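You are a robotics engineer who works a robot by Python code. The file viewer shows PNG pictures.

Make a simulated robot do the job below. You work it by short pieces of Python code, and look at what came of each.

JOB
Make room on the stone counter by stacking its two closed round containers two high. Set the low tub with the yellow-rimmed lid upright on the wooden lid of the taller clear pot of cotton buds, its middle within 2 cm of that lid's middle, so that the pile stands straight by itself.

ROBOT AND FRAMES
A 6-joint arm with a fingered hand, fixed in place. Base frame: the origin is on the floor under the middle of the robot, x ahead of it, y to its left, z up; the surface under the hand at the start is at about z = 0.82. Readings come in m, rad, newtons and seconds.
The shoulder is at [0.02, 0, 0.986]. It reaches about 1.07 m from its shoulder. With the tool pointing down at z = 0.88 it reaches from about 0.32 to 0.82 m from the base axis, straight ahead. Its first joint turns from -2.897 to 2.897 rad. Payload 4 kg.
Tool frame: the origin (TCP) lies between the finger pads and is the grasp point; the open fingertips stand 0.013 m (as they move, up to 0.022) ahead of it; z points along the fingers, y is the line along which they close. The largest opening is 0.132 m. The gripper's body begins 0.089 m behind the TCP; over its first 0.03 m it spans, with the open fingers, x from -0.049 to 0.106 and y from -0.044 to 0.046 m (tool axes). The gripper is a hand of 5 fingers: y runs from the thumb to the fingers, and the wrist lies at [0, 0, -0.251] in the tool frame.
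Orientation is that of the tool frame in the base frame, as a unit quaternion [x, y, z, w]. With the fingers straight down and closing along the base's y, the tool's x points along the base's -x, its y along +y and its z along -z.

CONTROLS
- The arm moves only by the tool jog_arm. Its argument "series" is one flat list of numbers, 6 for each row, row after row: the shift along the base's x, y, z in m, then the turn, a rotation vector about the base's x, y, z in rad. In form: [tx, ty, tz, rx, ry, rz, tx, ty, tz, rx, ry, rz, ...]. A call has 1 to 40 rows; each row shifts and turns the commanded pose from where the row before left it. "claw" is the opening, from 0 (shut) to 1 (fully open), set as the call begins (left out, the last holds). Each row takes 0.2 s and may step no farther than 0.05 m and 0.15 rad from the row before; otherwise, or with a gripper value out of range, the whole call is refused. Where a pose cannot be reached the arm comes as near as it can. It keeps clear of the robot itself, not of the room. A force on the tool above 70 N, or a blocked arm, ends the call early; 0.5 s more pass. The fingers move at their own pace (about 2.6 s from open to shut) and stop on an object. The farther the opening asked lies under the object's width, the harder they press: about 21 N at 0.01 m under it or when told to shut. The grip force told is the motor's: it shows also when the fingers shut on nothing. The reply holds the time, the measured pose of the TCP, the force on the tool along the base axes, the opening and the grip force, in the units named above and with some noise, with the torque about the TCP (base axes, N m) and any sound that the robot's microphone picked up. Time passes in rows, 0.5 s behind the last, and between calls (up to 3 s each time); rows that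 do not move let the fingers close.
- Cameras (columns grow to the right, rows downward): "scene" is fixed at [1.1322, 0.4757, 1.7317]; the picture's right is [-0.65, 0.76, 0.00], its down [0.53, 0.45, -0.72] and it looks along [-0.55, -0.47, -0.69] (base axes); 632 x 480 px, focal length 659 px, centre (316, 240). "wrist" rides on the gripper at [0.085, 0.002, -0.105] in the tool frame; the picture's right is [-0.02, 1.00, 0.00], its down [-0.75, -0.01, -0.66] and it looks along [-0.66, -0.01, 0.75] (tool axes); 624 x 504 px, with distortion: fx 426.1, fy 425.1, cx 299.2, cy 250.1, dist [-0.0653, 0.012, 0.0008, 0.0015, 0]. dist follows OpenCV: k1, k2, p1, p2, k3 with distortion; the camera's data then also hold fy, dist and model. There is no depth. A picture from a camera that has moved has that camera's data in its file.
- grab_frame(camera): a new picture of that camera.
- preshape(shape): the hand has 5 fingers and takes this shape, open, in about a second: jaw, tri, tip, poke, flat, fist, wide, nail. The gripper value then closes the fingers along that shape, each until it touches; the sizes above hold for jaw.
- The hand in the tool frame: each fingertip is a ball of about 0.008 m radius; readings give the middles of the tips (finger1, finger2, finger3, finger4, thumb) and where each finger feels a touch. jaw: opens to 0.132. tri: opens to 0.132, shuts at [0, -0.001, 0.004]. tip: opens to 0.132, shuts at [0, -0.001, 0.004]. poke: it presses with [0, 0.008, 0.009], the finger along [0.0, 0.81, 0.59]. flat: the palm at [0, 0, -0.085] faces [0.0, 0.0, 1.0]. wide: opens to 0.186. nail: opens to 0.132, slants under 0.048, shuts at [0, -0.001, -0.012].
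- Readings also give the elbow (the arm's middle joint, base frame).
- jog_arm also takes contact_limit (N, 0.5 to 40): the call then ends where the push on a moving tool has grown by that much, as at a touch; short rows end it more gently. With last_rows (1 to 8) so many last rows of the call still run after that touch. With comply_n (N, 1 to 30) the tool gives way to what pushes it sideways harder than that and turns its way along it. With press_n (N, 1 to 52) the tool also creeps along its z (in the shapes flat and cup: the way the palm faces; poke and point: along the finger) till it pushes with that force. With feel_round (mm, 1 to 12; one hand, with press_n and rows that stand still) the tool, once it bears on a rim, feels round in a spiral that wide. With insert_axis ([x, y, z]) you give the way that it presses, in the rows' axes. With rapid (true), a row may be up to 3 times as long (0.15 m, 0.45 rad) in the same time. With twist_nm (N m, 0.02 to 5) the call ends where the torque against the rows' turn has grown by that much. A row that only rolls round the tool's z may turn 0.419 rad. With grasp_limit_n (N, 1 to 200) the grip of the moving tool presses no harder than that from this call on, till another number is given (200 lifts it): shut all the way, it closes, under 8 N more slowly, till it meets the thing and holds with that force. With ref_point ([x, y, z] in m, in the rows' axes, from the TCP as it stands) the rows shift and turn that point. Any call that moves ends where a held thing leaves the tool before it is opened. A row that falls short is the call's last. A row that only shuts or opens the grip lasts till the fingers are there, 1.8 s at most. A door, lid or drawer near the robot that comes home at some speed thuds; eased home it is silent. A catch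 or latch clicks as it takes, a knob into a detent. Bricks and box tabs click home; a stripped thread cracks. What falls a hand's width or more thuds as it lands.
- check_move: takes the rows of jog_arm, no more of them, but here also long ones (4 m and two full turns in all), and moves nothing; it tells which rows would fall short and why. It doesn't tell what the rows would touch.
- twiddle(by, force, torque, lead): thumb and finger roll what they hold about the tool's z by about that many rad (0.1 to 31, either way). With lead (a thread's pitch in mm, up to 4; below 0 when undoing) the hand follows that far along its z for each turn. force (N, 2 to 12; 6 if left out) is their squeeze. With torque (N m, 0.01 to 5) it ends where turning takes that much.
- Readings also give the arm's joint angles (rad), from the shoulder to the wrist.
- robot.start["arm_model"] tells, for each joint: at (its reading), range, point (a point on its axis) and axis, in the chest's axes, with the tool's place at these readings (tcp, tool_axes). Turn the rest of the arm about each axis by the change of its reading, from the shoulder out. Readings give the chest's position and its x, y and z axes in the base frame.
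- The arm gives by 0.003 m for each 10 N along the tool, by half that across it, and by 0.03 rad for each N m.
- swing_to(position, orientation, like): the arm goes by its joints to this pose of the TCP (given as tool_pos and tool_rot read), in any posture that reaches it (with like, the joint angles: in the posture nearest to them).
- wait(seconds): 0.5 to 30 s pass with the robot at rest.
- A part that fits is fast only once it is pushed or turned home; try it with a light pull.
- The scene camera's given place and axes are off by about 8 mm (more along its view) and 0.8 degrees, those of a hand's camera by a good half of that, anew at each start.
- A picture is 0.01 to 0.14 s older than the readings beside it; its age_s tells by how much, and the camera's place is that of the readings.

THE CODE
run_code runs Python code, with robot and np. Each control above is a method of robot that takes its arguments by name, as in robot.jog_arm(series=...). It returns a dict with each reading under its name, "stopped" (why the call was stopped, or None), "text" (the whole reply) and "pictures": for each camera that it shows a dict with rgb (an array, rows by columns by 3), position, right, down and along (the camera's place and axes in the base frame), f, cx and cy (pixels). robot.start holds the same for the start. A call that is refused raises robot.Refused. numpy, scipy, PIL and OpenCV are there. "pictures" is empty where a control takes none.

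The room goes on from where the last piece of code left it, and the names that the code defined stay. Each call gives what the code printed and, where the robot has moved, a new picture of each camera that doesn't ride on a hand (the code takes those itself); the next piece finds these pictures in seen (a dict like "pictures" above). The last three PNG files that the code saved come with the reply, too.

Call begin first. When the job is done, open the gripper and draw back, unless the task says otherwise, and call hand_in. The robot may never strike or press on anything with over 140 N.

Request:
begin()

```text
The code runs in /workdir/runs/start0.
t: 0.0
tool_pos: [0.4976, -0.2634, 1.1271]
tool_rot: [0.0, 1.0, 0.0, 0.0]
force: [-0.1, 0.1, -0.1]
torque: [0.03, -0.02, -0.02]
gripper_width: 0.1318
grip_force: 0.1
shape: jaw
fingertips: [[0.0345, 0.0733, 0.0054], [0.0115, 0.0738, 0.0048], [-0.0108, 0.0738, 0.0053], [-0.0347, 0.0739, 0.0052], [-0.0001, -0.0759, 0.0032]]
joint angles: [0.504, 0.333, 0.0, 1.421, 0.0, 1.389, -2.075]
elbow: [0.1845, -0.0895, 1.4033]
chest position: [0.0003, 0.0003, 0.9854]
chest axes: [[1.0, 0.0004, 0.0], [-0.0004, 1.0, 0.0], [0.0, 0.0, 1.0]]
at 0 s; pictures: scene
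```

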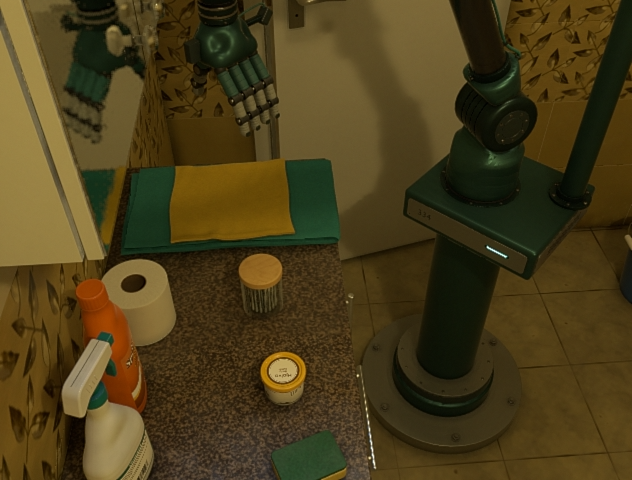

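```python
from PIL import Image
import cv2
print(robot.start.keys())
print(robot.start['text'])
print(robot.start['arm_model'])
s=robot.grab_frame(camera='scene')
p=s['pictures']['scene']
print({k:v for k,v in p.items() if k!='rgb'})
Image.fromarray(p['rgb']).crop((180,220,400,440)).resize((1100,1100),Image.LANCZOS).save('a.png')
w=robot.grab_frame(camera='wrist')
pw=w['pictures']['wrist']
print({k:v for k,v in pw.items() if k!='rgb'})
Image.fromarray(pw['rgb']).save('w.png')
```

```text
dict_keys(['stopped', 'text', 't', 'tool_pos', 'tool_rot', 'force', 'torque', 'gripper_width', 'grip_force', 'shape', 'fingertips', 'joint angles', 'elbow', 'chest position', 'chest axes', 'pictures', 'arm_model'])
t: 0.0
tool_pos: [0.4976, -0.2634, 1.1271]
tool_rot: [0.0, 1.0, 0.0, 0.0]
force: [-0.1, 0.1, -0.1]
torque: [0.03, -0.02, -0.02]
gripper_width: 0.1318
grip_force: 0.1
shape: jaw
fingertips: [[0.0345, 0.0733, 0.0054], [0.0115, 0.0738, 0.0048], [-0.0108, 0.0738, 0.0053], [-0.0347, 0.0739, 0.0052], [-0.0001, -0.0759, 0.0032]]
joint angles: [0.504, 0.333, 0.0, 1.421, 0.0, 1.389, -2.075]
elbow: [0.1845, -0.0895, 1.4033]
chest position: [0.0003, 0.0003, 0.9854]
chest axes: [[1.0, 0.0004, 0.0], [-0.0004, 1.0, 0.0], [0.0, 0.0, 1.0]]
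{'at': [0.50405, 0.33266, 0.0, 1.42052, -0.00052, 1.38858, -2.07467], 'range': [[-2.86234, 2.86234], [-1.46608, 2.05949], [0.0, 0.0], [0.03491, 2.56563], [-1.46608, 1.46608], [-2.00713, 2.00713], [-3.00197, 3.00197]], 'point': [[0.02, 0.0, -0.1761], [0.02, 0.0, 0.0], [0.059, -0.0215, 0.1289], [0.1834, -0.0902, 0.4166], [0.4251, -0.2235, 0.4067], [0.4975, -0.2634, 0.3914], [0.4975, -0.2633, 0.3214]], 'axis': [[0.0, 0.0, -1.0], [0.483, 0.8756, 0.0], [0.0, 0.0, 0.0], [0.483, 0.8756, 0.0], [-0.1589, 0.0877, -0.9834], [0.4825, 0.8759, 0.0001], [-0.0002, 0.0002, -1.0]], 'slides': [False, False, False, False, False, False, False], 'tcp': [0.4975, -0.2633, 0.1401], 'tool_axes': [[-1.0, -0.0004, 0.0002], [-0.0004, 1.0, 0.0002], [-0.0002, 0.0002, -1.0]]}
{'position': array([1.1322, 0.4757, 1.7317]), 'right': array([-0.6497,  0.7602,  0.    ]), 'down': array([ 0.5283,  0.4515, -0.7191]), 'along': array([-0.5467, -0.4672, -0.6949]), 'f': 659.4, 'cx': 316.0, 'cy': 240.0, 'age_s': 0.041}
{'position': array([ 0.411 , -0.2623,  1.2294]), 'right': array([ 1.970e-02,  9.998e-01, -9.000e-04]), 'down': array([ 0.7527, -0.0143,  0.6582]), 'along': array([ 0.6581, -0.0136, -0.7528]), 'f': 426.1, 'cx': 299.2, 'cy': 250.1, 'fy': 425.1, 'dist': array([-0.0653,  0.012 ,  0.0008,  0.0015,  0.    ]), 'model': 'radial', 'age_s': 0.023}
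at 0 s; pictures: a.png, w.png
```

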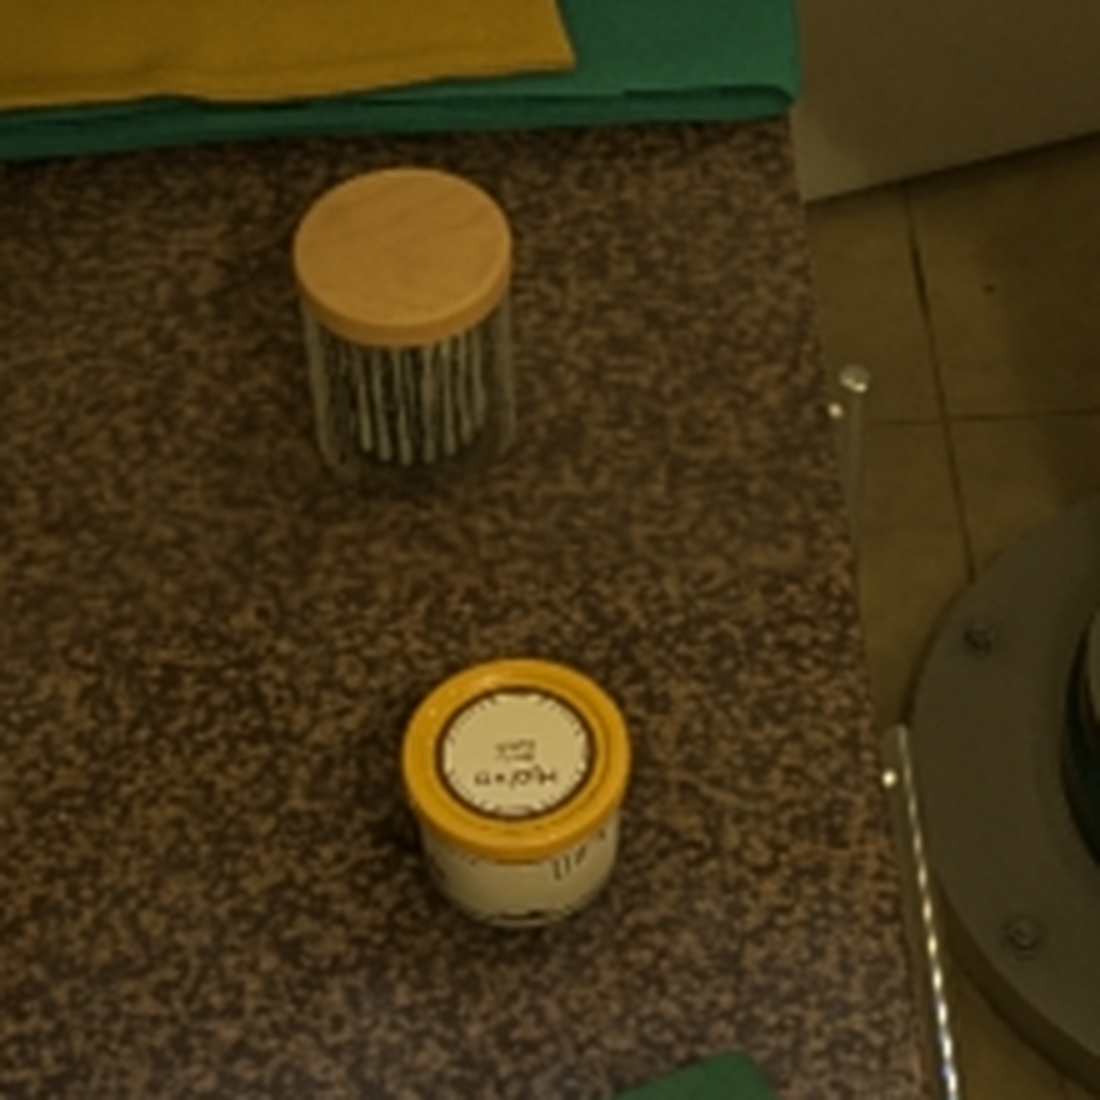

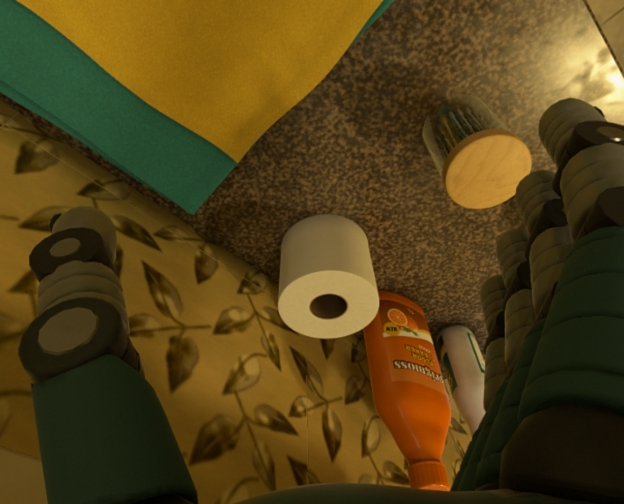

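```python
def ray(p,u,v):
    if 'dist' in p:
        K=np.array([[p['f'],0,p['cx']],[0,p['fy'],p['cy']],[0,0,1]])
        x,y=cv2.undistortPoints(np.array([[[u,v]]],float),K,np.array(p['dist']))[0,0]
    else:
        x,y=(u-p['cx'])/p['f'],(v-p['cy'])/p['f']
    d=x*p['right']+y*p['down']+p['along']
    return np.array(p['position']),d/np.linalg.norm(d)
def onz(p,u,v,z):
    o,d=ray(p,u,v); return o+d*(z-o[2])/d[2]
def proj(p,X):
    X=np.atleast_2d(X)-p['position']
    c=np.stack([X@p['right'],X@p['down'],X@p['along']],1)
    if 'dist' in p:
        K=np.array([[p['f'],0,p['cx']],[0,p['fy'],p['cy']],[0,0,1]])
        return cv2.projectPoints(c,np.zeros(3),np.zeros(3),K,np.array(p['dist']))[0][:,0]
    return np.stack([p['cx']+p['f']*c[:,0]/c[:,2],p['cy']+p['f']*c[:,1]/c[:,2]],1)
def tri(rs):
    A=np.zeros((3,3));b=np.zeros(3)
    for o,d in rs:
        M=np.eye(3)-np.outer(d,d);A+=M;b+=M@o
    X=np.linalg.solve(A,b)
    return X,[np.linalg.norm(np.cross(X-o,d)) for o,d in rs]
np.set_printoptions(precision=4,suppress=True)
ps=p
print(tri([ray(ps,180+403/5,220+247/5),ray(pw,489,172)]))
print('roll',tri([ray(ps,133,283),ray(pw,328,306)]))
for z in (0.82,0.86,0.87,0.88): print(z,onz(ps,180+517/5,220+752/5,z), onz(ps,180+403/5,220+752/5,z),onz(ps,180+631/5,220+752/5,z))
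for n,(u,v) in dict(edge1=(339,245),edge2=(368,478),back1=(108,260),back2=(70,470),sponge=(310,462),potbase=(263,303),tubbase=(284,388),bottle=(125,400),spray=(120,470)).items(): print(n,onz(ps,u,v,0.82))
```

```text
(array([ 0.6028, -0.1018,  0.9102]), [np.float64(0.0001291239473952258), np.float64(0.0001291239473951088)])
roll (array([ 0.7673, -0.2377,  0.9162]), [np.float64(0.00018292946886397062), np.float64(0.0001829294688639109)])
0.82 [0.6856 0.0232 0.82  ] [ 0.71   -0.0054  0.82  ] [0.6611 0.0518 0.82  ]
0.86 [0.7051 0.043  0.86  ] [0.7285 0.0157 0.86  ] [0.6818 0.0704 0.86  ]
0.87 [0.71  0.048 0.87 ] [0.7332 0.0209 0.87  ] [0.6869 0.0751 0.87  ]
0.88 [0.7149 0.053  0.88  ] [0.7378 0.0262 0.88  ] [0.6921 0.0797 0.88  ]
edge1 [ 0.3962 -0.0935  0.82  ]
edge2 [0.7432 0.2424 0.82  ]
back1 [ 0.7178 -0.4062  0.82  ]
back2 [ 1.0165 -0.0963  0.82  ]
sponge [0.7791 0.1623 0.82  ]
potbase [ 0.6021 -0.1036  0.82  ]
tubbase [0.7099 0.0469 0.82  ]
bottle [ 0.8907 -0.1303  0.82  ]
spray [ 0.969  -0.0407  0.82  ]
at 0 s; pictures: none, as the robot has not moved
```

```python
from scipy.spatial.transform import Rotation as R
last=robot.start
cmdp=np.array([0.4976,-0.2634,1.1271]); cmdR=R.from_quat([0,1,0,0])
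def show(r):
    for k in ('stopped','t','tool_pos','tool_rot','force','torque','gripper_width','grip_force'): print(k,r.get(k),end='; ')
    print()
def rows_to(pos,rot=None,step=0.03,rstep=0.1):
    dp=np.array(pos)-cmdp
    dr=np.zeros(3) if rot is None else (rot*cmdR.inv()).as_rotvec()
    n=int(max(1,np.ceil(np.linalg.norm(dp)/step),np.ceil(np.linalg.norm(dr)/rstep)))
    return [float(x) for x in list(np.r_[dp,dr]/n)*n]
def go(pos,rot=None,step=0.03,rstep=0.1,**kw):
    global cmdp,cmdR,last
    r=robot.jog_arm(series=rows_to(pos,rot,step,rstep),**kw)
    last=r
    if r['stopped']:
        cmdp=np.array(r['tool_pos']);cmdR=R.from_quat(r['tool_rot']);print(r['text'])
    else:
        cmdp=np.array(pos,float)
        if rot is not None: cmdR=rot
        show(r)
    return r
def wrist(name=None,scale=2):
    p=robot.grab_frame(camera='wrist')['pictures']['wrist']
    if name: Image.fromarray(p['rgb']).resize((624*scale,504*scale),Image.LANCZOS).save(name)
    return p
print(robot.check_move(series=rows_to([0.56,-0.03,1.08]))['text'])
r=go([0.56,-0.03,1.08])
robot.wait(seconds=0.5)
w1=wrist('w.png')
```

```text
every row is in reach
fingertips at the last pose, as now bent (base frame): [[0.525, 0.044, 1.074], [0.548, 0.044, 1.074], [0.572, 0.044, 1.074], [0.595, 0.044, 1.074], [0.56, -0.106, 1.076]]
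stopped None; t 2.3; tool_pos [0.5599, -0.031, 1.076]; tool_rot [0.0, 1.0, -0.001, 0.0]; force [0.2, -0.6, 0.8]; torque [-0.02, -0.03, 0.02]; gripper_width 0.1318; grip_force 0.0;
at 3 s; pictures: scene, w.png
```

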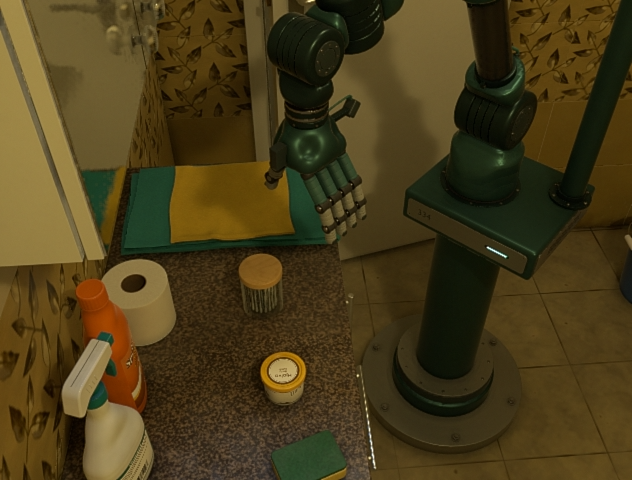

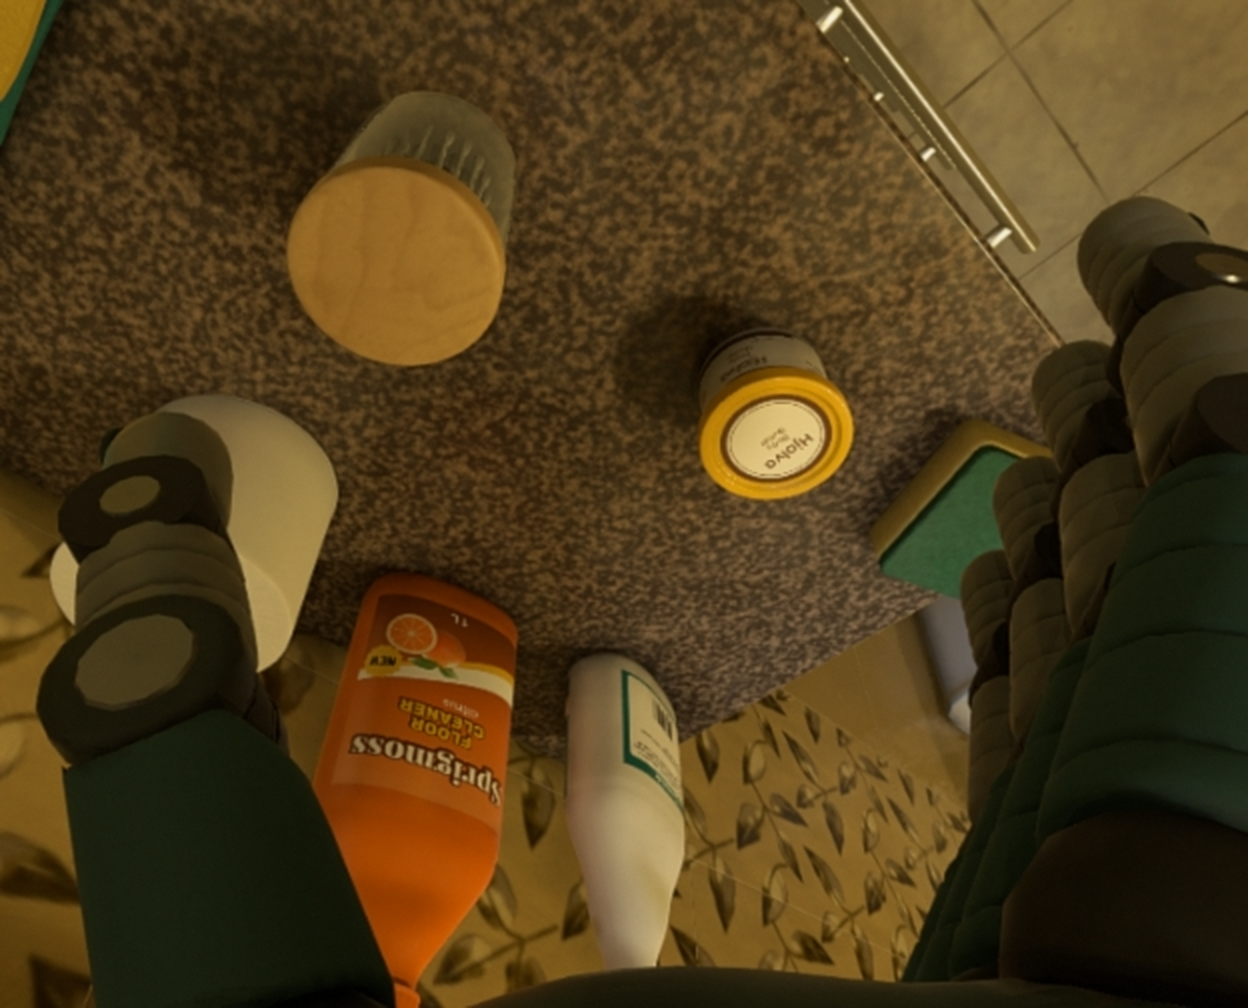

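```python
print(tri([ray(ps,180+403/5,220+247/5),ray(pw,489,172),ray(w1,394/2,266/2)]))
print(tri([ray(ps,180+517/5,220+752/5),ray(w1,776/2,437/2)]))
r=go([0.55,-0.10,1.01]); robot.wait(seconds=0.6); w2=wrist('w2.png')
r=go([0.66,0.045,0.99]); robot.wait(seconds=0.6); w3=wrist('w3.png')
```

```text
(array([ 0.6022, -0.1032,  0.9106]), [np.float64(0.0015163873987262442), np.float64(0.0010237204918884218), np.float64(0.002123475106055712)])
(array([0.7095, 0.0453, 0.8676]), [np.float64(0.0015967452665395503), np.float64(0.0015967452665395833)])
stopped None; t 4.1; tool_pos [0.5496, -0.1018, 1.0084]; tool_rot [0.0, 1.0, 0.001, -0.001]; force [0.2, -0.1, 0.9]; torque [0.01, 0.0, -0.01]; gripper_width 0.1318; grip_force 0.1; 
stopped None; t 6.6; tool_pos [0.6606, 0.0453, 0.9891]; tool_rot [0.0, 1.0, -0.001, -0.001]; force [0.6, -1.1, 0.1]; torque [-0.04, -0.02, 0.04]; gripper_width 0.1318; grip_force 0.1;
at 7 s; pictures: scene, w2.png, w3.png
```

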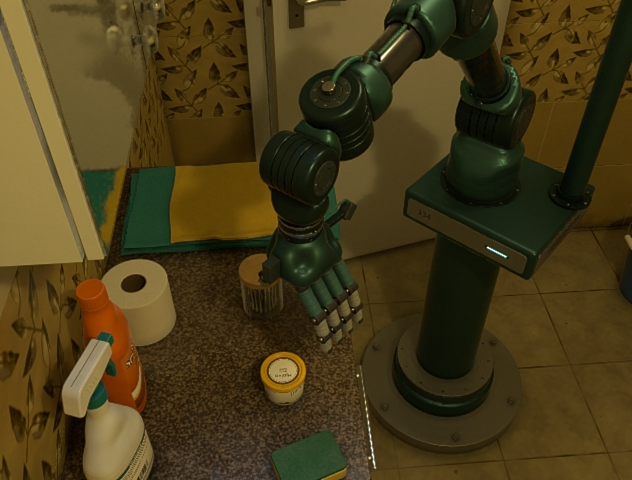

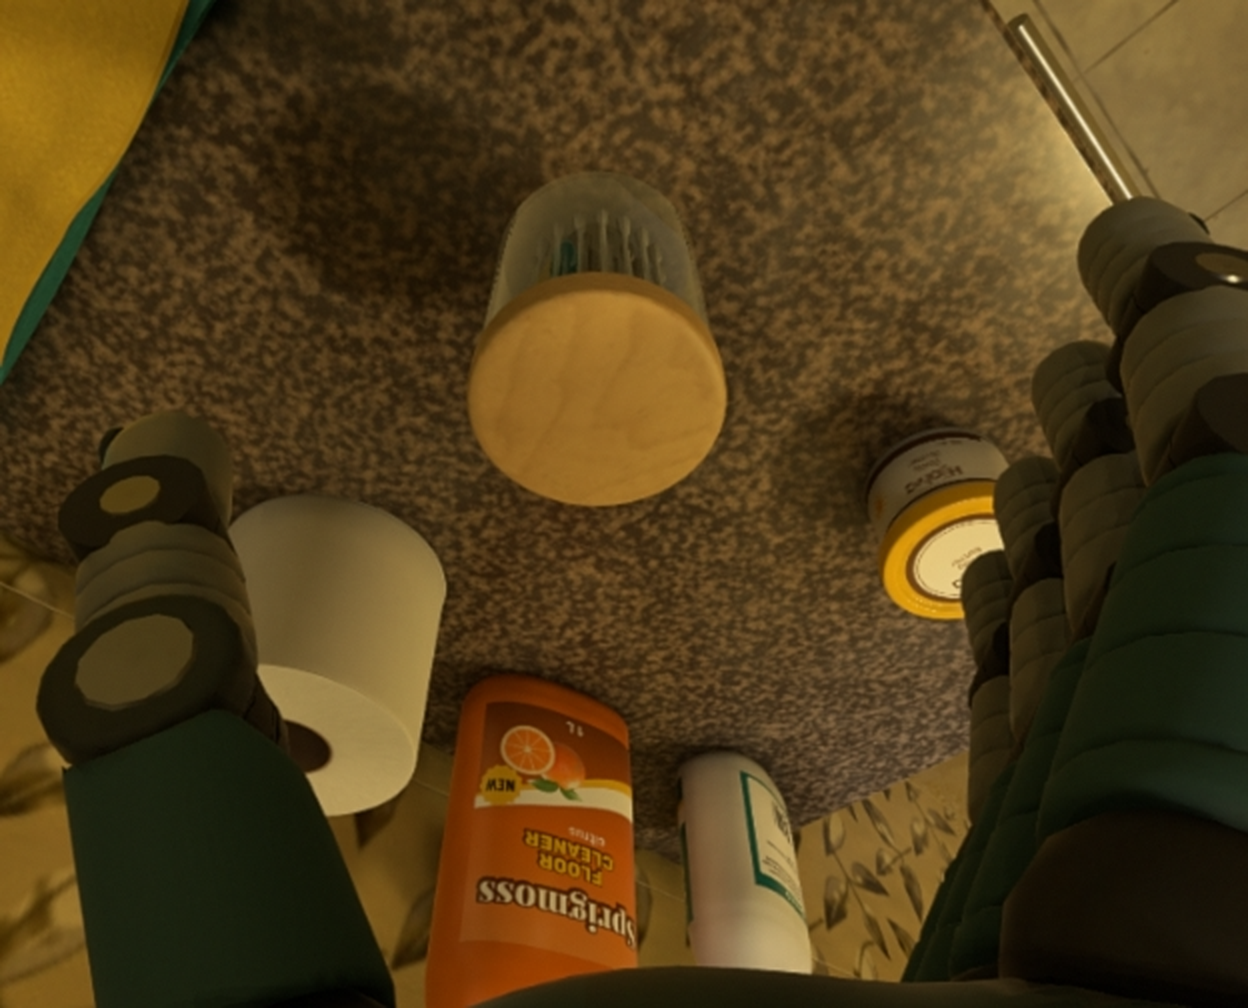

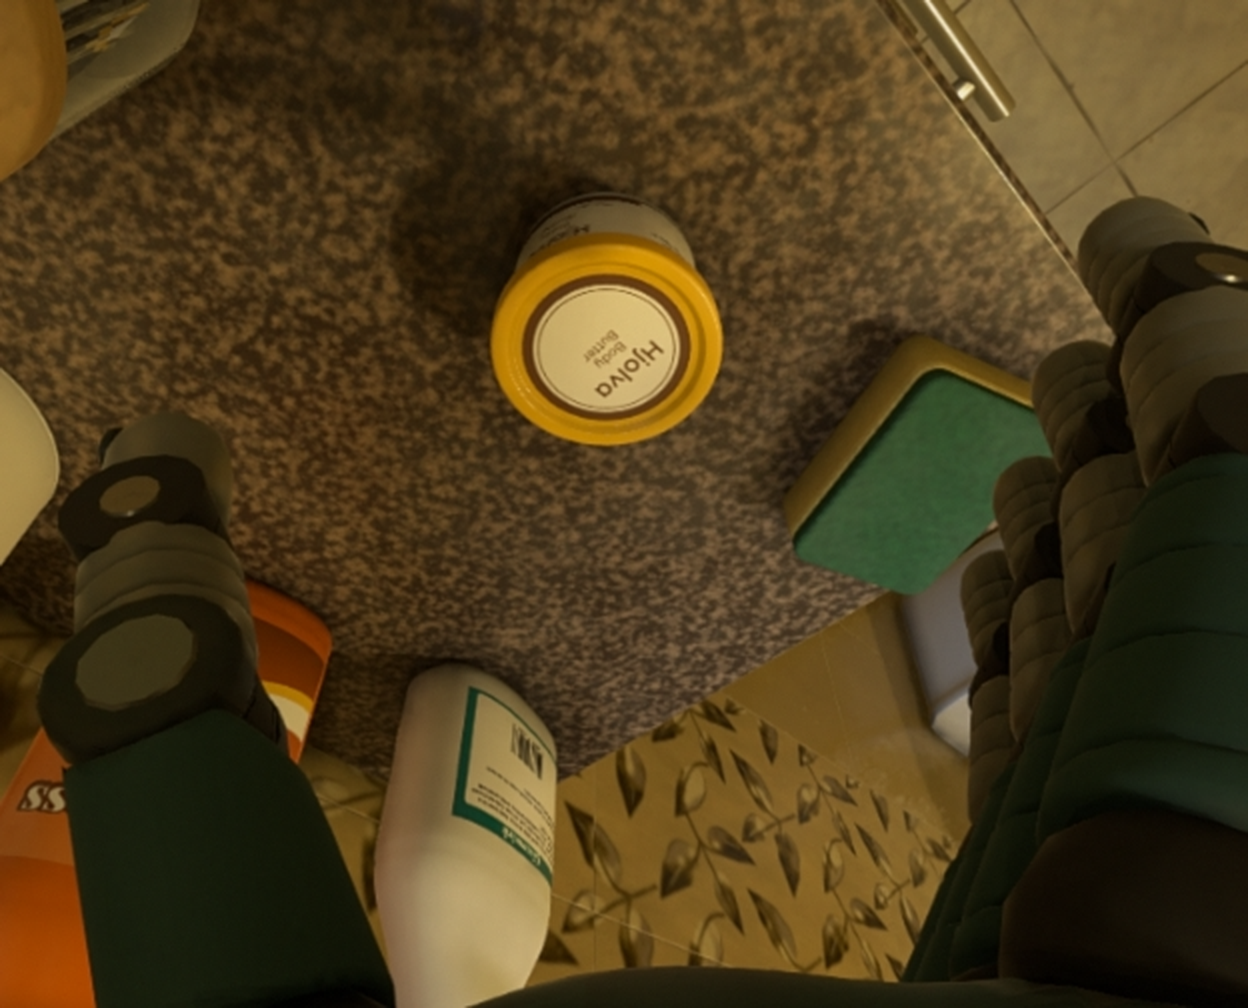

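```python
from scipy.optimize import least_squares
from scipy import ndimage as ni
def contour(p,seed,thr):
    im=cv2.GaussianBlur(p['rgb'].astype(np.float32),(0,0),0.6)
    im=cv2.resize(im,None,fx=4,fy=4,interpolation=cv2.INTER_CUBIC)
    m=(im[...,0]-im[...,2])>thr
    m=ni.binary_opening(m,iterations=3); m=ni.binary_fill_holes(m)
    l,n=ni.label(m); m=l==l[int(seed[1]*4),int(seed[0]*4)]
    c=max(cv2.findContours(m.astype(np.uint8),cv2.RETR_EXTERNAL,cv2.CHAIN_APPROX_NONE)[0],key=len)[:,0]
    return (c[::8]+0.5)/4-0.5
th=np.linspace(0,2*np.pi,90,endpoint=False)
def circ(x,y,z,r): return np.c_[x+r*np.cos(th),y+r*np.sin(th),np.full_like(th,z)]
def sil(p,q):
    x,y,z,r,h=q
    pts=proj(p,np.r_[circ(x,y,z,r),circ(x,y,z-h,r)])
    return cv2.convexHull(pts.astype(np.float32))
def fit(views,q0):
    def res(q):
        o=[]
        for p,c in views:
            H=sil(p,q); o+=[cv2.pointPolygonTest(H,(float(a),float(b)),True) for a,b in c]
        return np.array(o)
    s=least_squares(res,q0,diff_step=None,jac=lambda q:np.stack([(res(q+e*2e-4)-res(q-e*2e-4))/4e-4 for e in np.eye(5)],1),loss='soft_l1',f_scale=0.7)
    return s.x,np.sqrt(np.mean(s.fun**2))
pv=[(pw,contour(pw,(489,172),72)),(w1,contour(w1,(197,133),72)),(w2,contour(w2,(299,197),72))]
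tv=[(w1,contour(w1,(388,218),85)),(w3,contour(w3,(303,172),85))]
qp,e=fit(pv,np.array([0.602,-0.103,0.91,0.037,0.01]));print('pot',qp,e)
qt,e=fit(tv,np.array([0.709,0.045,0.868,0.035,0.008]));print('tub',qt,e)
tiles=[]
for vs,q in ((pv,qp),(tv,qt)):
  for p_,c in vs:
    im=cv2.resize(p_['rgb'],None,fx=3,fy=3,interpolation=cv2.INTER_CUBIC).copy()
    for a in c: cv2.circle(im,tuple(((a+.5)*3).astype(int)),1,(0,255,0),-1)
    cv2.polylines(im,[((sil(p_,q)+.5)*3).astype(np.int32)],True,(255,0,255),1)
    m=(c.mean(0)*3).astype(int); im=np.pad(im,((250,250),(250,250),(0,0)))
    tiles.append(im[m[1]:m[1]+500,m[0]:m[0]+500])
tiles.append(tiles[0]*0)
Image.fromarray(np.vstack([np.hstack(tiles[:3]),np.hstack(tiles[3:])])).save('a.png')
r=robot.preshape(shape='tri'); print(r['text'])
w4=wrist('w4.png')
```

```text
pot [ 0.602  -0.1026  0.9149  0.0366  0.0104] 1.9331009158265378
tub [0.7133 0.0454 0.8662 0.0363 0.0064] 0.7822329766902595
t: 8.1
tool_pos: [0.6598, 0.0452, 0.9888]
tool_rot: [0.0, 1.0, 0.0, 0.0]
force: [-0.9, 0.0, 0.4]
torque: [0.0, 0.02, -0.04]
gripper_width: 0.1319
grip_force: 0.0
shape: tri
fingertips: [[0.0352, 0.1009, -0.0117], [0.0115, 0.0738, 0.0048], [-0.0108, 0.0738, 0.0053], [-0.0353, 0.1019, -0.0109], [-0.0001, -0.0759, 0.0032]]
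joint angles: [-0.07, 0.613, 0.0, 1.335, -0.002, 1.194, -1.501]
elbow: [0.3138, 0.0195, 1.3339]
chest position: [0.0003, 0.0003, 0.9854]
chest axes: [[1.0, 0.0, 0.0], [0.0, 1.0, 0.0], [0.0, 0.0, 1.0]]
at 8 s; pictures: scene, a.png, w4.png
```

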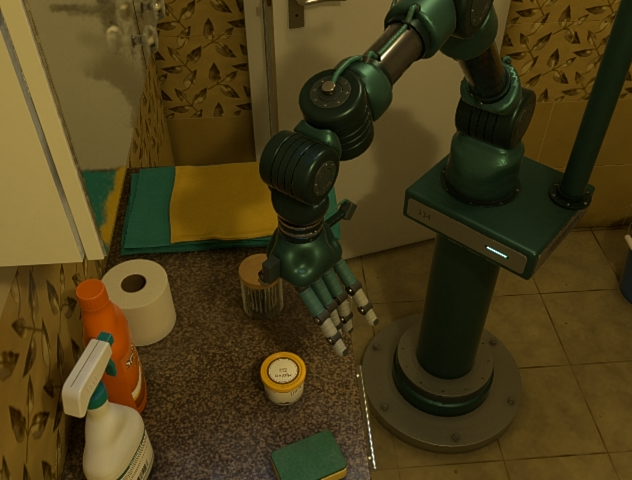

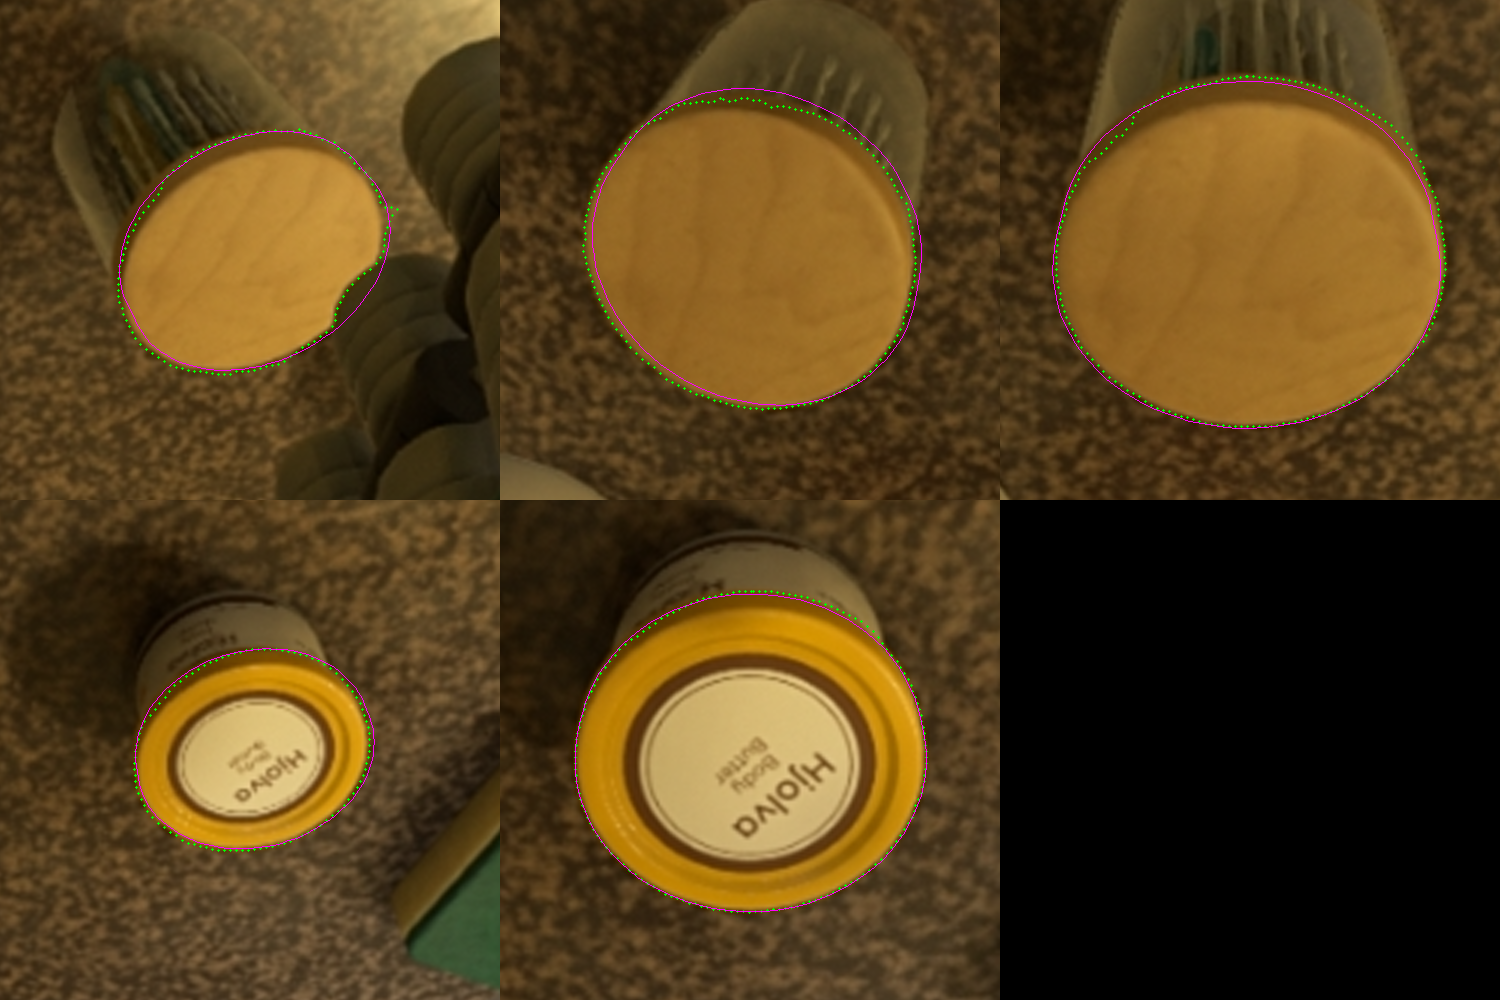

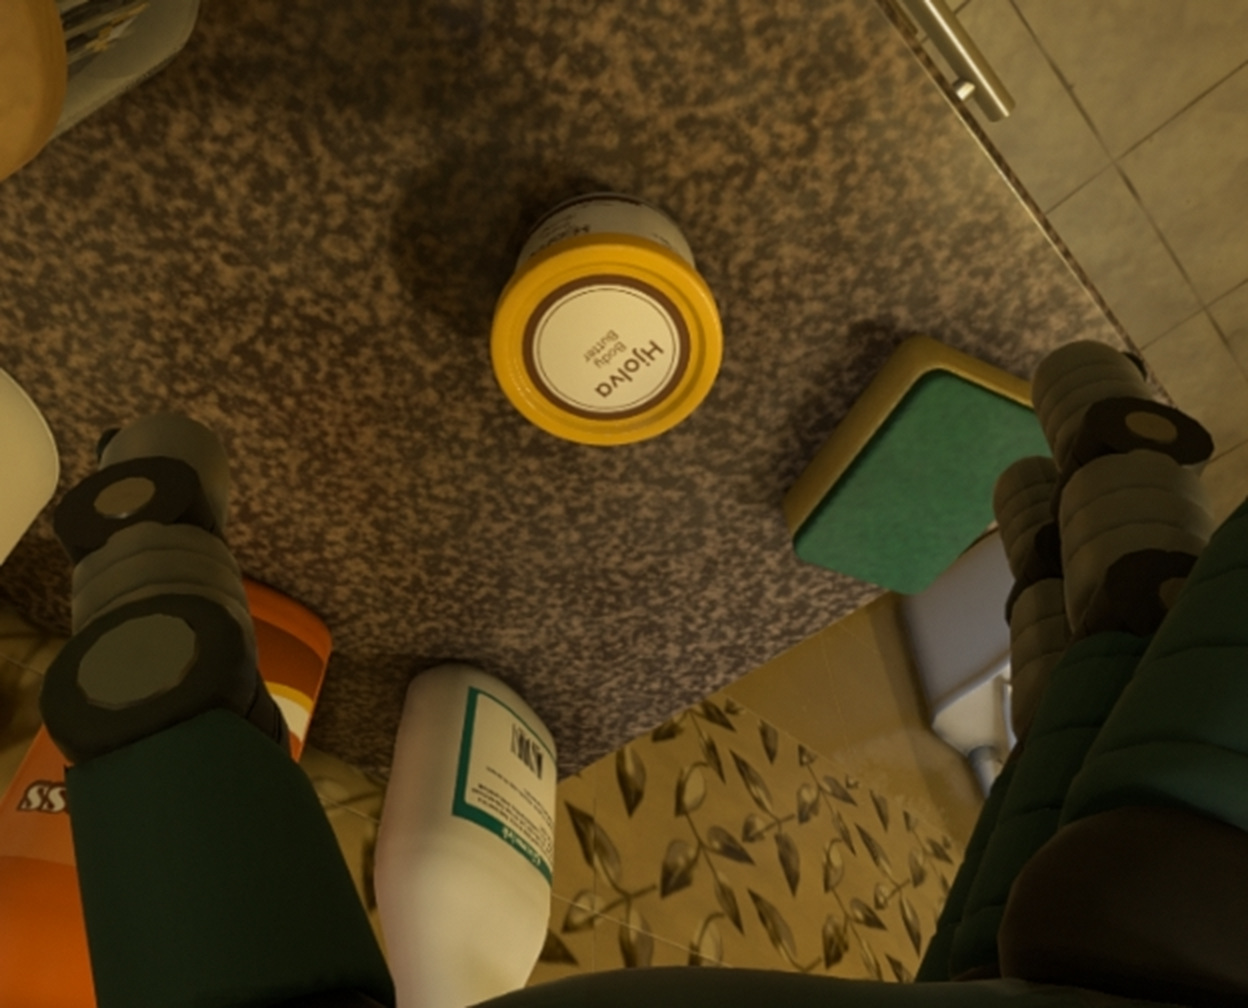

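```python
for uv in ((920,340),(785,505),(1030,385)): print('sponge base',onz(w3,uv[0]/2,uv[1]/2,0.825))
R0=R.from_quat([0,1,0,0]); R45=R.from_euler('z',45,degrees=True)*R0
print(robot.check_move(series=rows_to([0.685,0.018,0.99],R45))['text'])
r=go([0.685,0.018,0.99],R45); robot.wait(seconds=0.6); w5=wrist('w5.png')
c5=contour(w5,proj(w5,[0.713,0.045,0.866])[0],85)
print(fit(tv+[(w5,c5)],qt))
def fitxy(p,c,q):
    def res(v):
        H=sil(p,[v[0],v[1],q[2],v[2],q[4]]); return np.array([cv2.pointPolygonTest(H,(float(a),float(b)),True) for a,b in c])
    s=least_squares(res,[q[0],q[1],q[3]],jac=lambda v:np.stack([(res(v+e*2e-4)-res(v-e*2e-4))/4e-4 for e in np.eye(3)],1),loss='soft_l1',f_scale=0.7)
    return s.x,np.sqrt(np.mean(s.fun**2))
for p_,c in tv+[(w5,c5)]: print(fitxy(p_,c,qt))
# counter height from texture
sift=cv2.SIFT_create(4000,contrastThreshold=0.01)
def match(a,b):
    ga,gb=[cv2.cvtColor(x['rgb'],cv2.COLOR_RGB2GRAY) for x in (a,b)]
    ka,da=sift.detectAndCompute(ga,None);kb,db=sift.detectAndCompute(gb,None)
    m=[x for x,y in cv2.BFMatcher().knnMatch(da,db,k=2) if x.distance<0.7*y.distance]
    return [(ka[x.queryIdx].pt,kb[x.trainIdx].pt) for x in m]
for a,b in ((w1,w2),(w1,w3),(w2,w3),(w3,w5),(w1,w5)):
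    Z=[]
    for u,v in match(a,b):
        X,e=tri([ray(a,*u),ray(b,*v)])
        if max(e)<0.005 and abs(X[2]-0.82)<0.02: Z.append([X[2],e[0]])
    if Z: print(len(Z),np.median(Z,0),np.std(Z,0))
```

```text
sponge base [0.7346 0.16   0.825 ]
sponge base [0.8143 0.1203 0.825 ]
sponge base [0.7547 0.2072 0.825 ]
every row is in reach
fingertips at the last pose, as now bent (base frame): [[0.588, 0.064, 1.0], [0.623, 0.061, 0.984], [0.64, 0.078, 0.984], [0.637, 0.114, 1.0], [0.738, -0.036, 0.985]]
stopped None; t 10.2; tool_pos [0.6848, 0.0178, 0.9888]; tool_rot [-0.384, 0.923, 0.0, -0.001]; force [-0.2, 0.5, -0.2]; torque [0.01, -0.01, 0.02]; gripper_width 0.1319; grip_force 0.0; 
(array([ 0.6619,  0.0409,  0.9504,  0.0276, -0.    ]), np.float64(25.544481463283343))
(array([0.7141, 0.0447, 0.0361]), np.float64(0.5815252026565776))
(array([0.713 , 0.0455, 0.0363]), np.float64(0.5384779401308227))
(array([0.6975, 0.0904, 0.0577]), np.float64(26.909681293287747))
1331 [0.8293 0.0014] [0.0031 0.0001]
811 [0.8131 0.0005] [0.0045 0.0004]
299 [0.8231 0.0007] [0.0015 0.0001]
937 [0.8294 0.0017] [0.0014 0.0002]
198 [0.8365 0.0015] [0.0032 0.0006]
at 11 s; pictures: scene, w5.png
```

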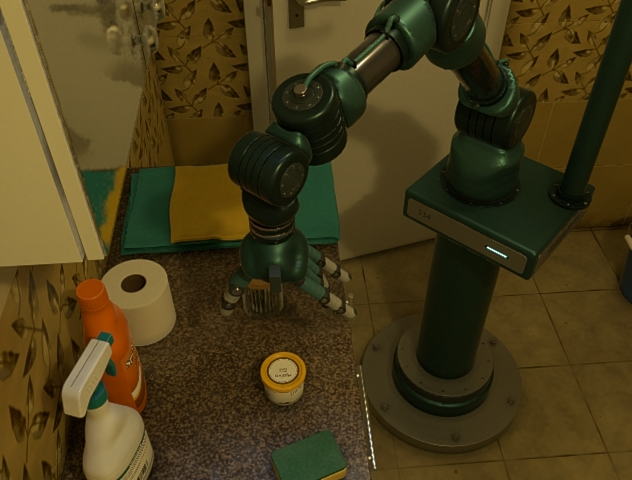

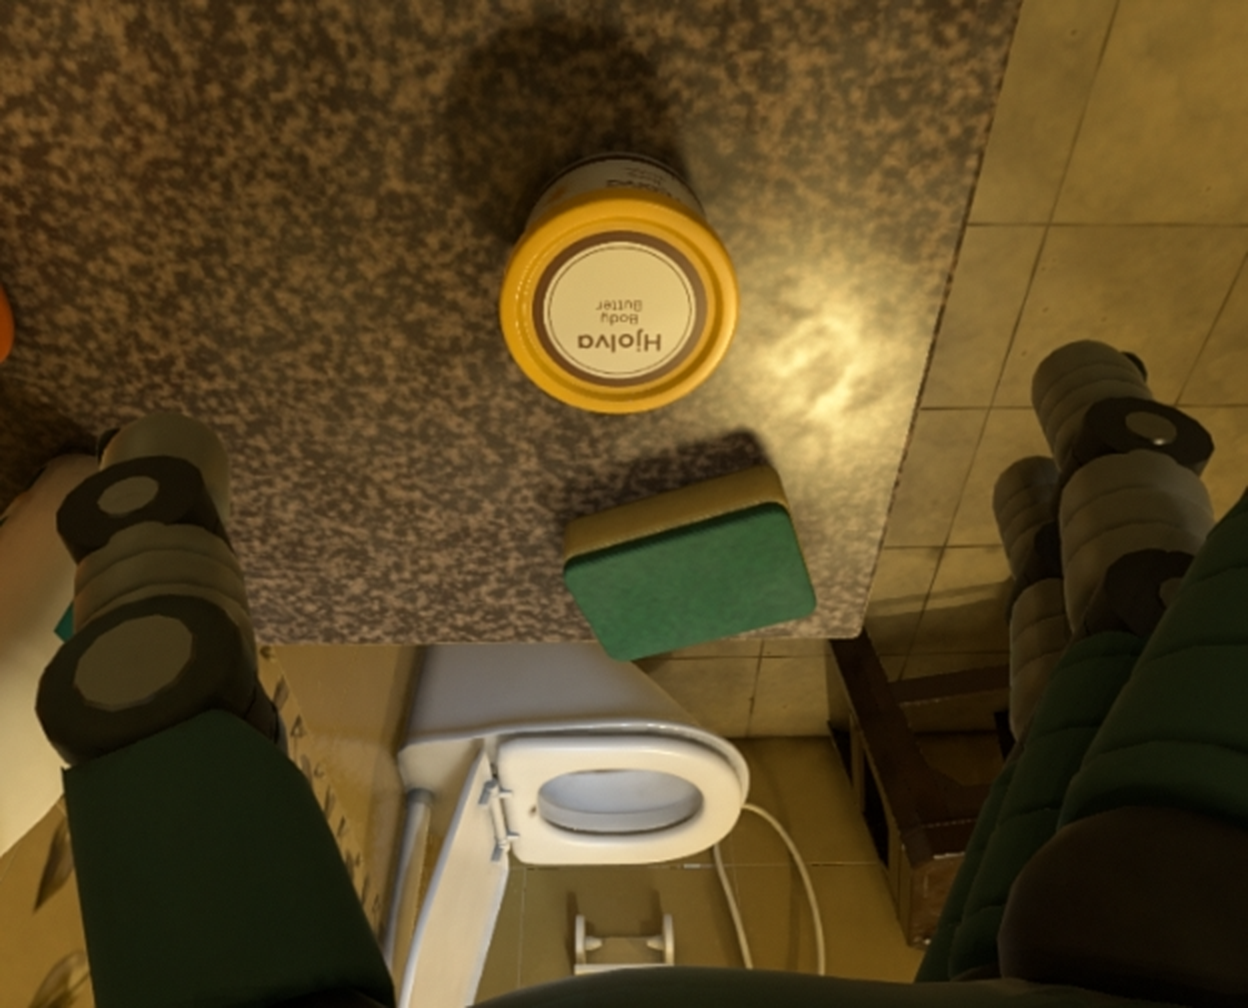

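```python
Image.fromarray(seen['scene']['rgb']).crop((180,180,400,420)).resize((990,1080),Image.LANCZOS).save('a.png')
V=[pw,w1,w2,w3,w5]
def und(p,uv):
    K=np.array([[p['f'],0,p['cx']],[0,p['fy'],p['cy']],[0,0,1]])
    x=cv2.undistortPoints(np.array(uv,float).reshape(-1,1,2),K,np.array(p['dist']))[:,0]
    return np.c_[x,np.ones(len(x))]
def Mx(p):
    return R.from_matrix(np.c_[p['right'],p['down'],p['along']]).as_matrix()
def pairs(V):
    P=[]
    for i in range(len(V)):
        for j in range(i+1,len(V)):
            m=match(V[i],V[j])
            m=[(u,v) for u,v in m if np.linalg.norm(onz(V[i],*u,0.823)-onz(V[j],*v,0.823))<0.012]
            if len(m)<30: continue
            a=und(V[i],[x[0] for x in m]);b=und(V[j],[x[1] for x in m])
            H,k=cv2.findHomography(a[:,:2],b[:,:2],cv2.RANSAC,1/426)
            k=np.where(k[:,0])[0]; k=np.random.permutation(k)[:120]
            P.append((i,j,a[k],b[k]))
    return P
P=pairs(V); print([(i,j,len(a)) for i,j,a,b in P])
def poses(x,V):
    o=[]
    for i,p in enumerate(V):
        M=Mx(p); e=x[7+6*i:13+6*i]
        o.append((p['position']+M@x[1:4]+e[:3], R.from_rotvec(e[3:]).as_matrix()@M@R.from_rotvec(x[4:7]).as_matrix()))
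    return o
def ba(V,P):
    def res(x):
        ps_=poses(x,V);o=[]
        for i,j,a,b in P:
            d=a@ps_[i][1].T; X=ps_[i][0]+d*((x[0]-ps_[i][0][2])/d[:,2:])
            c=(X-ps_[j][0])@ps_[j][1]
            o.append(((c[:,:2]/c[:,2:]-b[:,:2])*426/0.5).ravel())
        o.append(x[1:4]/0.004);o.append(x[4:7]/0.008)
        o.append((x[7:].reshape(-1,6)/np.array([.0006]*3+[.002]*3)).ravel())
        return np.concatenate(o)
    x0=np.zeros(7+6*len(V));x0[0]=0.82
    s=least_squares(res,x0,x_scale=0.001)
    return s
s=ba(V,P);print(s.x[:7],np.sqrt(np.mean(s.fun**2)));print(s.x[7:].reshape(-1,6))
print('sd',np.sqrt(np.diag(np.linalg.inv(s.jac.T@s.jac)))[:7])
def corr(V,x):
    return [dict(p,position=t,right=M[:,0],down=M[:,1],along=M[:,2]) for p,(t,M) in zip(V,poses(x,V))]
C=corr(V,s.x)
c5=contour(w5,(310,155),125)
qt,e=fit([(C[1],tv[0][1]),(C[3],tv[1][1])],np.array([0.709,0.045,0.868,0.035,0.008]));print('tub',qt,e)
qp,e=fit([(C[0],pv[0][1]),(C[1],pv[1][1]),(C[2],pv[2][1])],qp);print('pot',qp,e)
print('label',tri([ray(C[1],776/2-.25,437/2-.25),ray(C[3],607/2-.25,345/2-.25),ray(C[4],619/2-.25,310/2-.25)]))
```

```text
[(0, 1, 120), (0, 2, 120), (0, 4, 30), (1, 2, 120), (1, 3, 120), (1, 4, 120), (2, 3, 120), (2, 4, 120), (3, 4, 120)]
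[ 0.8188 -0.0024 -0.0004 -0.0006  0.0095 -0.001   0.0041] 0.4682360178073538
[[ 0.      0.0004  0.0003  0.0006  0.0007  0.0002]
 [-0.0006  0.0009  0.0007  0.0026  0.      0.0007]
 [ 0.0007 -0.0009 -0.0008 -0.0001 -0.0005 -0.0012]
 [-0.0002 -0.0004 -0.0013 -0.001   0.0003  0.0002]
 [ 0.0001  0.      0.001  -0.0015 -0.0013 -0.0001]]
sd [0.0041 0.001  0.0027 0.0031 0.0011 0.0019 0.0021]
tub [0.7053 0.0425 0.8715 0.0351 0.0066] 0.5358950723801275
pot [ 0.5993 -0.1053  0.9129  0.0368  0.0091] 1.0625511431058394
label (array([0.7061, 0.0427, 0.8664]), [np.float64(0.00039366462445869396), np.float64(0.0004940911510936741), np.float64(0.00025759761430002787)])
at 11 s; pictures: a.png
```

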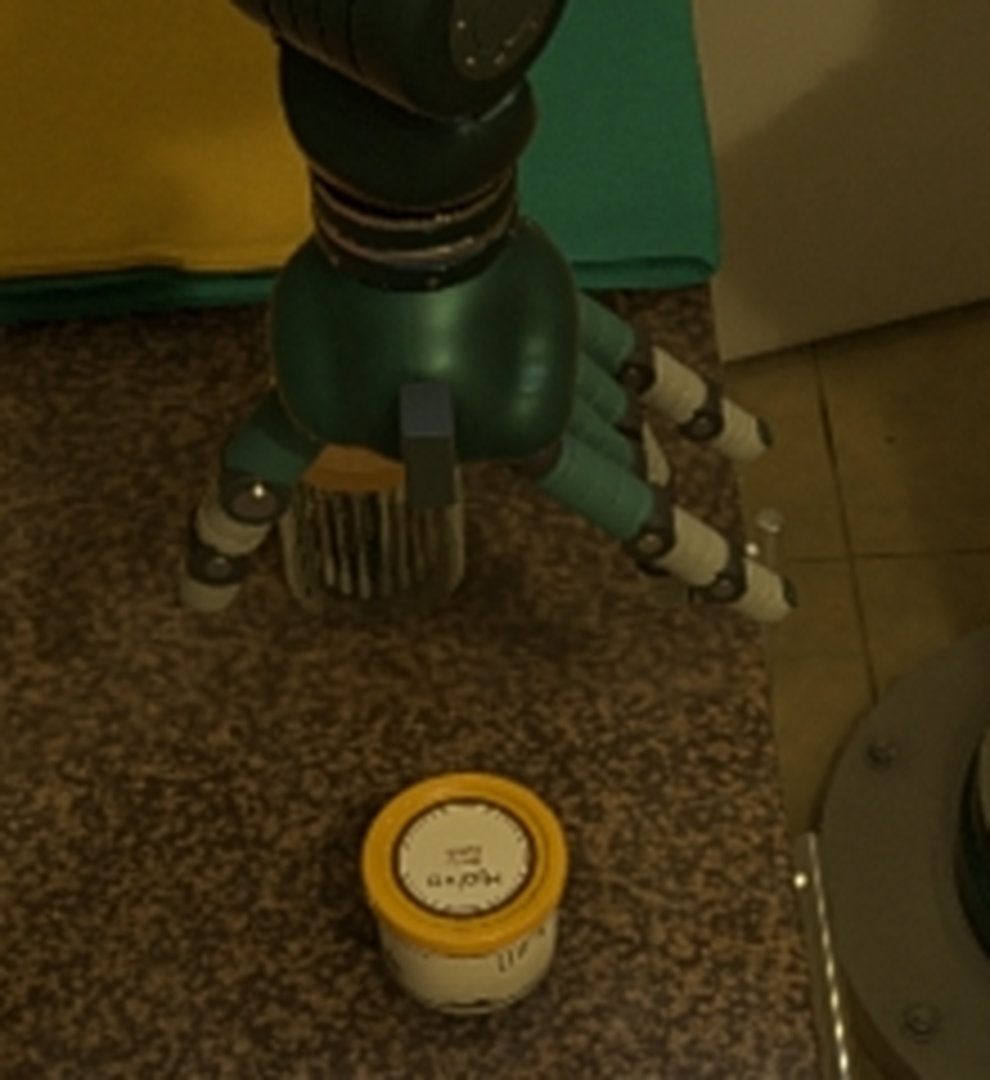

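```python
T=np.array([0.7063,0.0430]); 
r=go([T[0],T[1],0.94])
r=robot.jog_arm(series=[0]*6*7,claw=0.064/0.132); print(r['text'])
sc=robot.grab_frame(camera='scene')['pictures']['scene']
Image.fromarray(sc['rgb']).crop((180,220,400,440)).resize((1100,1100),Image.LANCZOS).save('a.png')
r=robot.jog_arm(series=[0]*6*6,claw=0.85); print(r['text'])
w6=wrist('w6.png')
```

```text
stopped None; t 11.7; tool_pos [0.7046, 0.0412, 0.9375]; tool_rot [-0.384, 0.923, 0.0, -0.002]; force [-0.1, 0.6, -1.0]; torque [0.01, -0.03, 0.02]; gripper_width 0.1319; grip_force 0.1; 
t: 14.9
tool_pos: [0.7047, 0.0412, 0.9372]
tool_rot: [-0.384, 0.923, 0.0, -0.001]
force: [-0.5, -0.3, 1.0]
mean force: [-0.2, 0.0, -0.19]
torque: [0.01, 0.0, -0.01]
gripper_width: 0.0643
grip_force: 0.1
shape: tri
fingertips: [[0.0351, 0.0982, -0.0094], [0.012, 0.0402, 0.005], [-0.0117, 0.0404, 0.0048], [-0.0354, 0.0968, -0.0084], [0.0, -0.0421, 0.0041]]
joint angles: [-0.059, 0.756, 0.0, 1.21, -0.002, 1.178, -2.297]
elbow: [0.3618, 0.0195, 1.2903]
joints allow a turn about the tool's z of: [5.236, -0.698]
chest position: [0.0003, 0.0003, 0.9854]
chest axes: [[1.0, 0.0, 0.0], [0.0, 1.0, 0.0], [0.0, 0.0, 1.0]]
t: 17.5
tool_pos: [0.7047, 0.0411, 0.9372]
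tool_rot: [-0.384, 0.923, 0.0, -0.001]
force: [0.8, 0.3, 0.0]
mean force: [-0.03, -0.11, -0.08]
torque: [-0.01, -0.02, -0.03]
gripper_width: 0.1103
grip_force: 0.0
shape: tri
fingertips: [[0.0351, 0.0982, -0.0094], [0.0123, 0.0632, 0.0053], [-0.0112, 0.0633, 0.0046], [-0.0354, 0.0968, -0.0084], [-0.0003, -0.0659, 0.0025]]
joint angles: [-0.059, 0.756, 0.0, 1.21, -0.002, 1.178, -2.297]
elbow: [0.3618, 0.0195, 1.2903]
joints allow a turn about the tool's z of: [5.236, -0.698]
chest position: [0.0003, 0.0003, 0.9854]
chest axes: [[1.0, 0.0, 0.0], [0.0, 1.0, 0.0], [0.0, 0.0, 1.0]]
at 18 s; pictures: scene, a.png, w6.png
```

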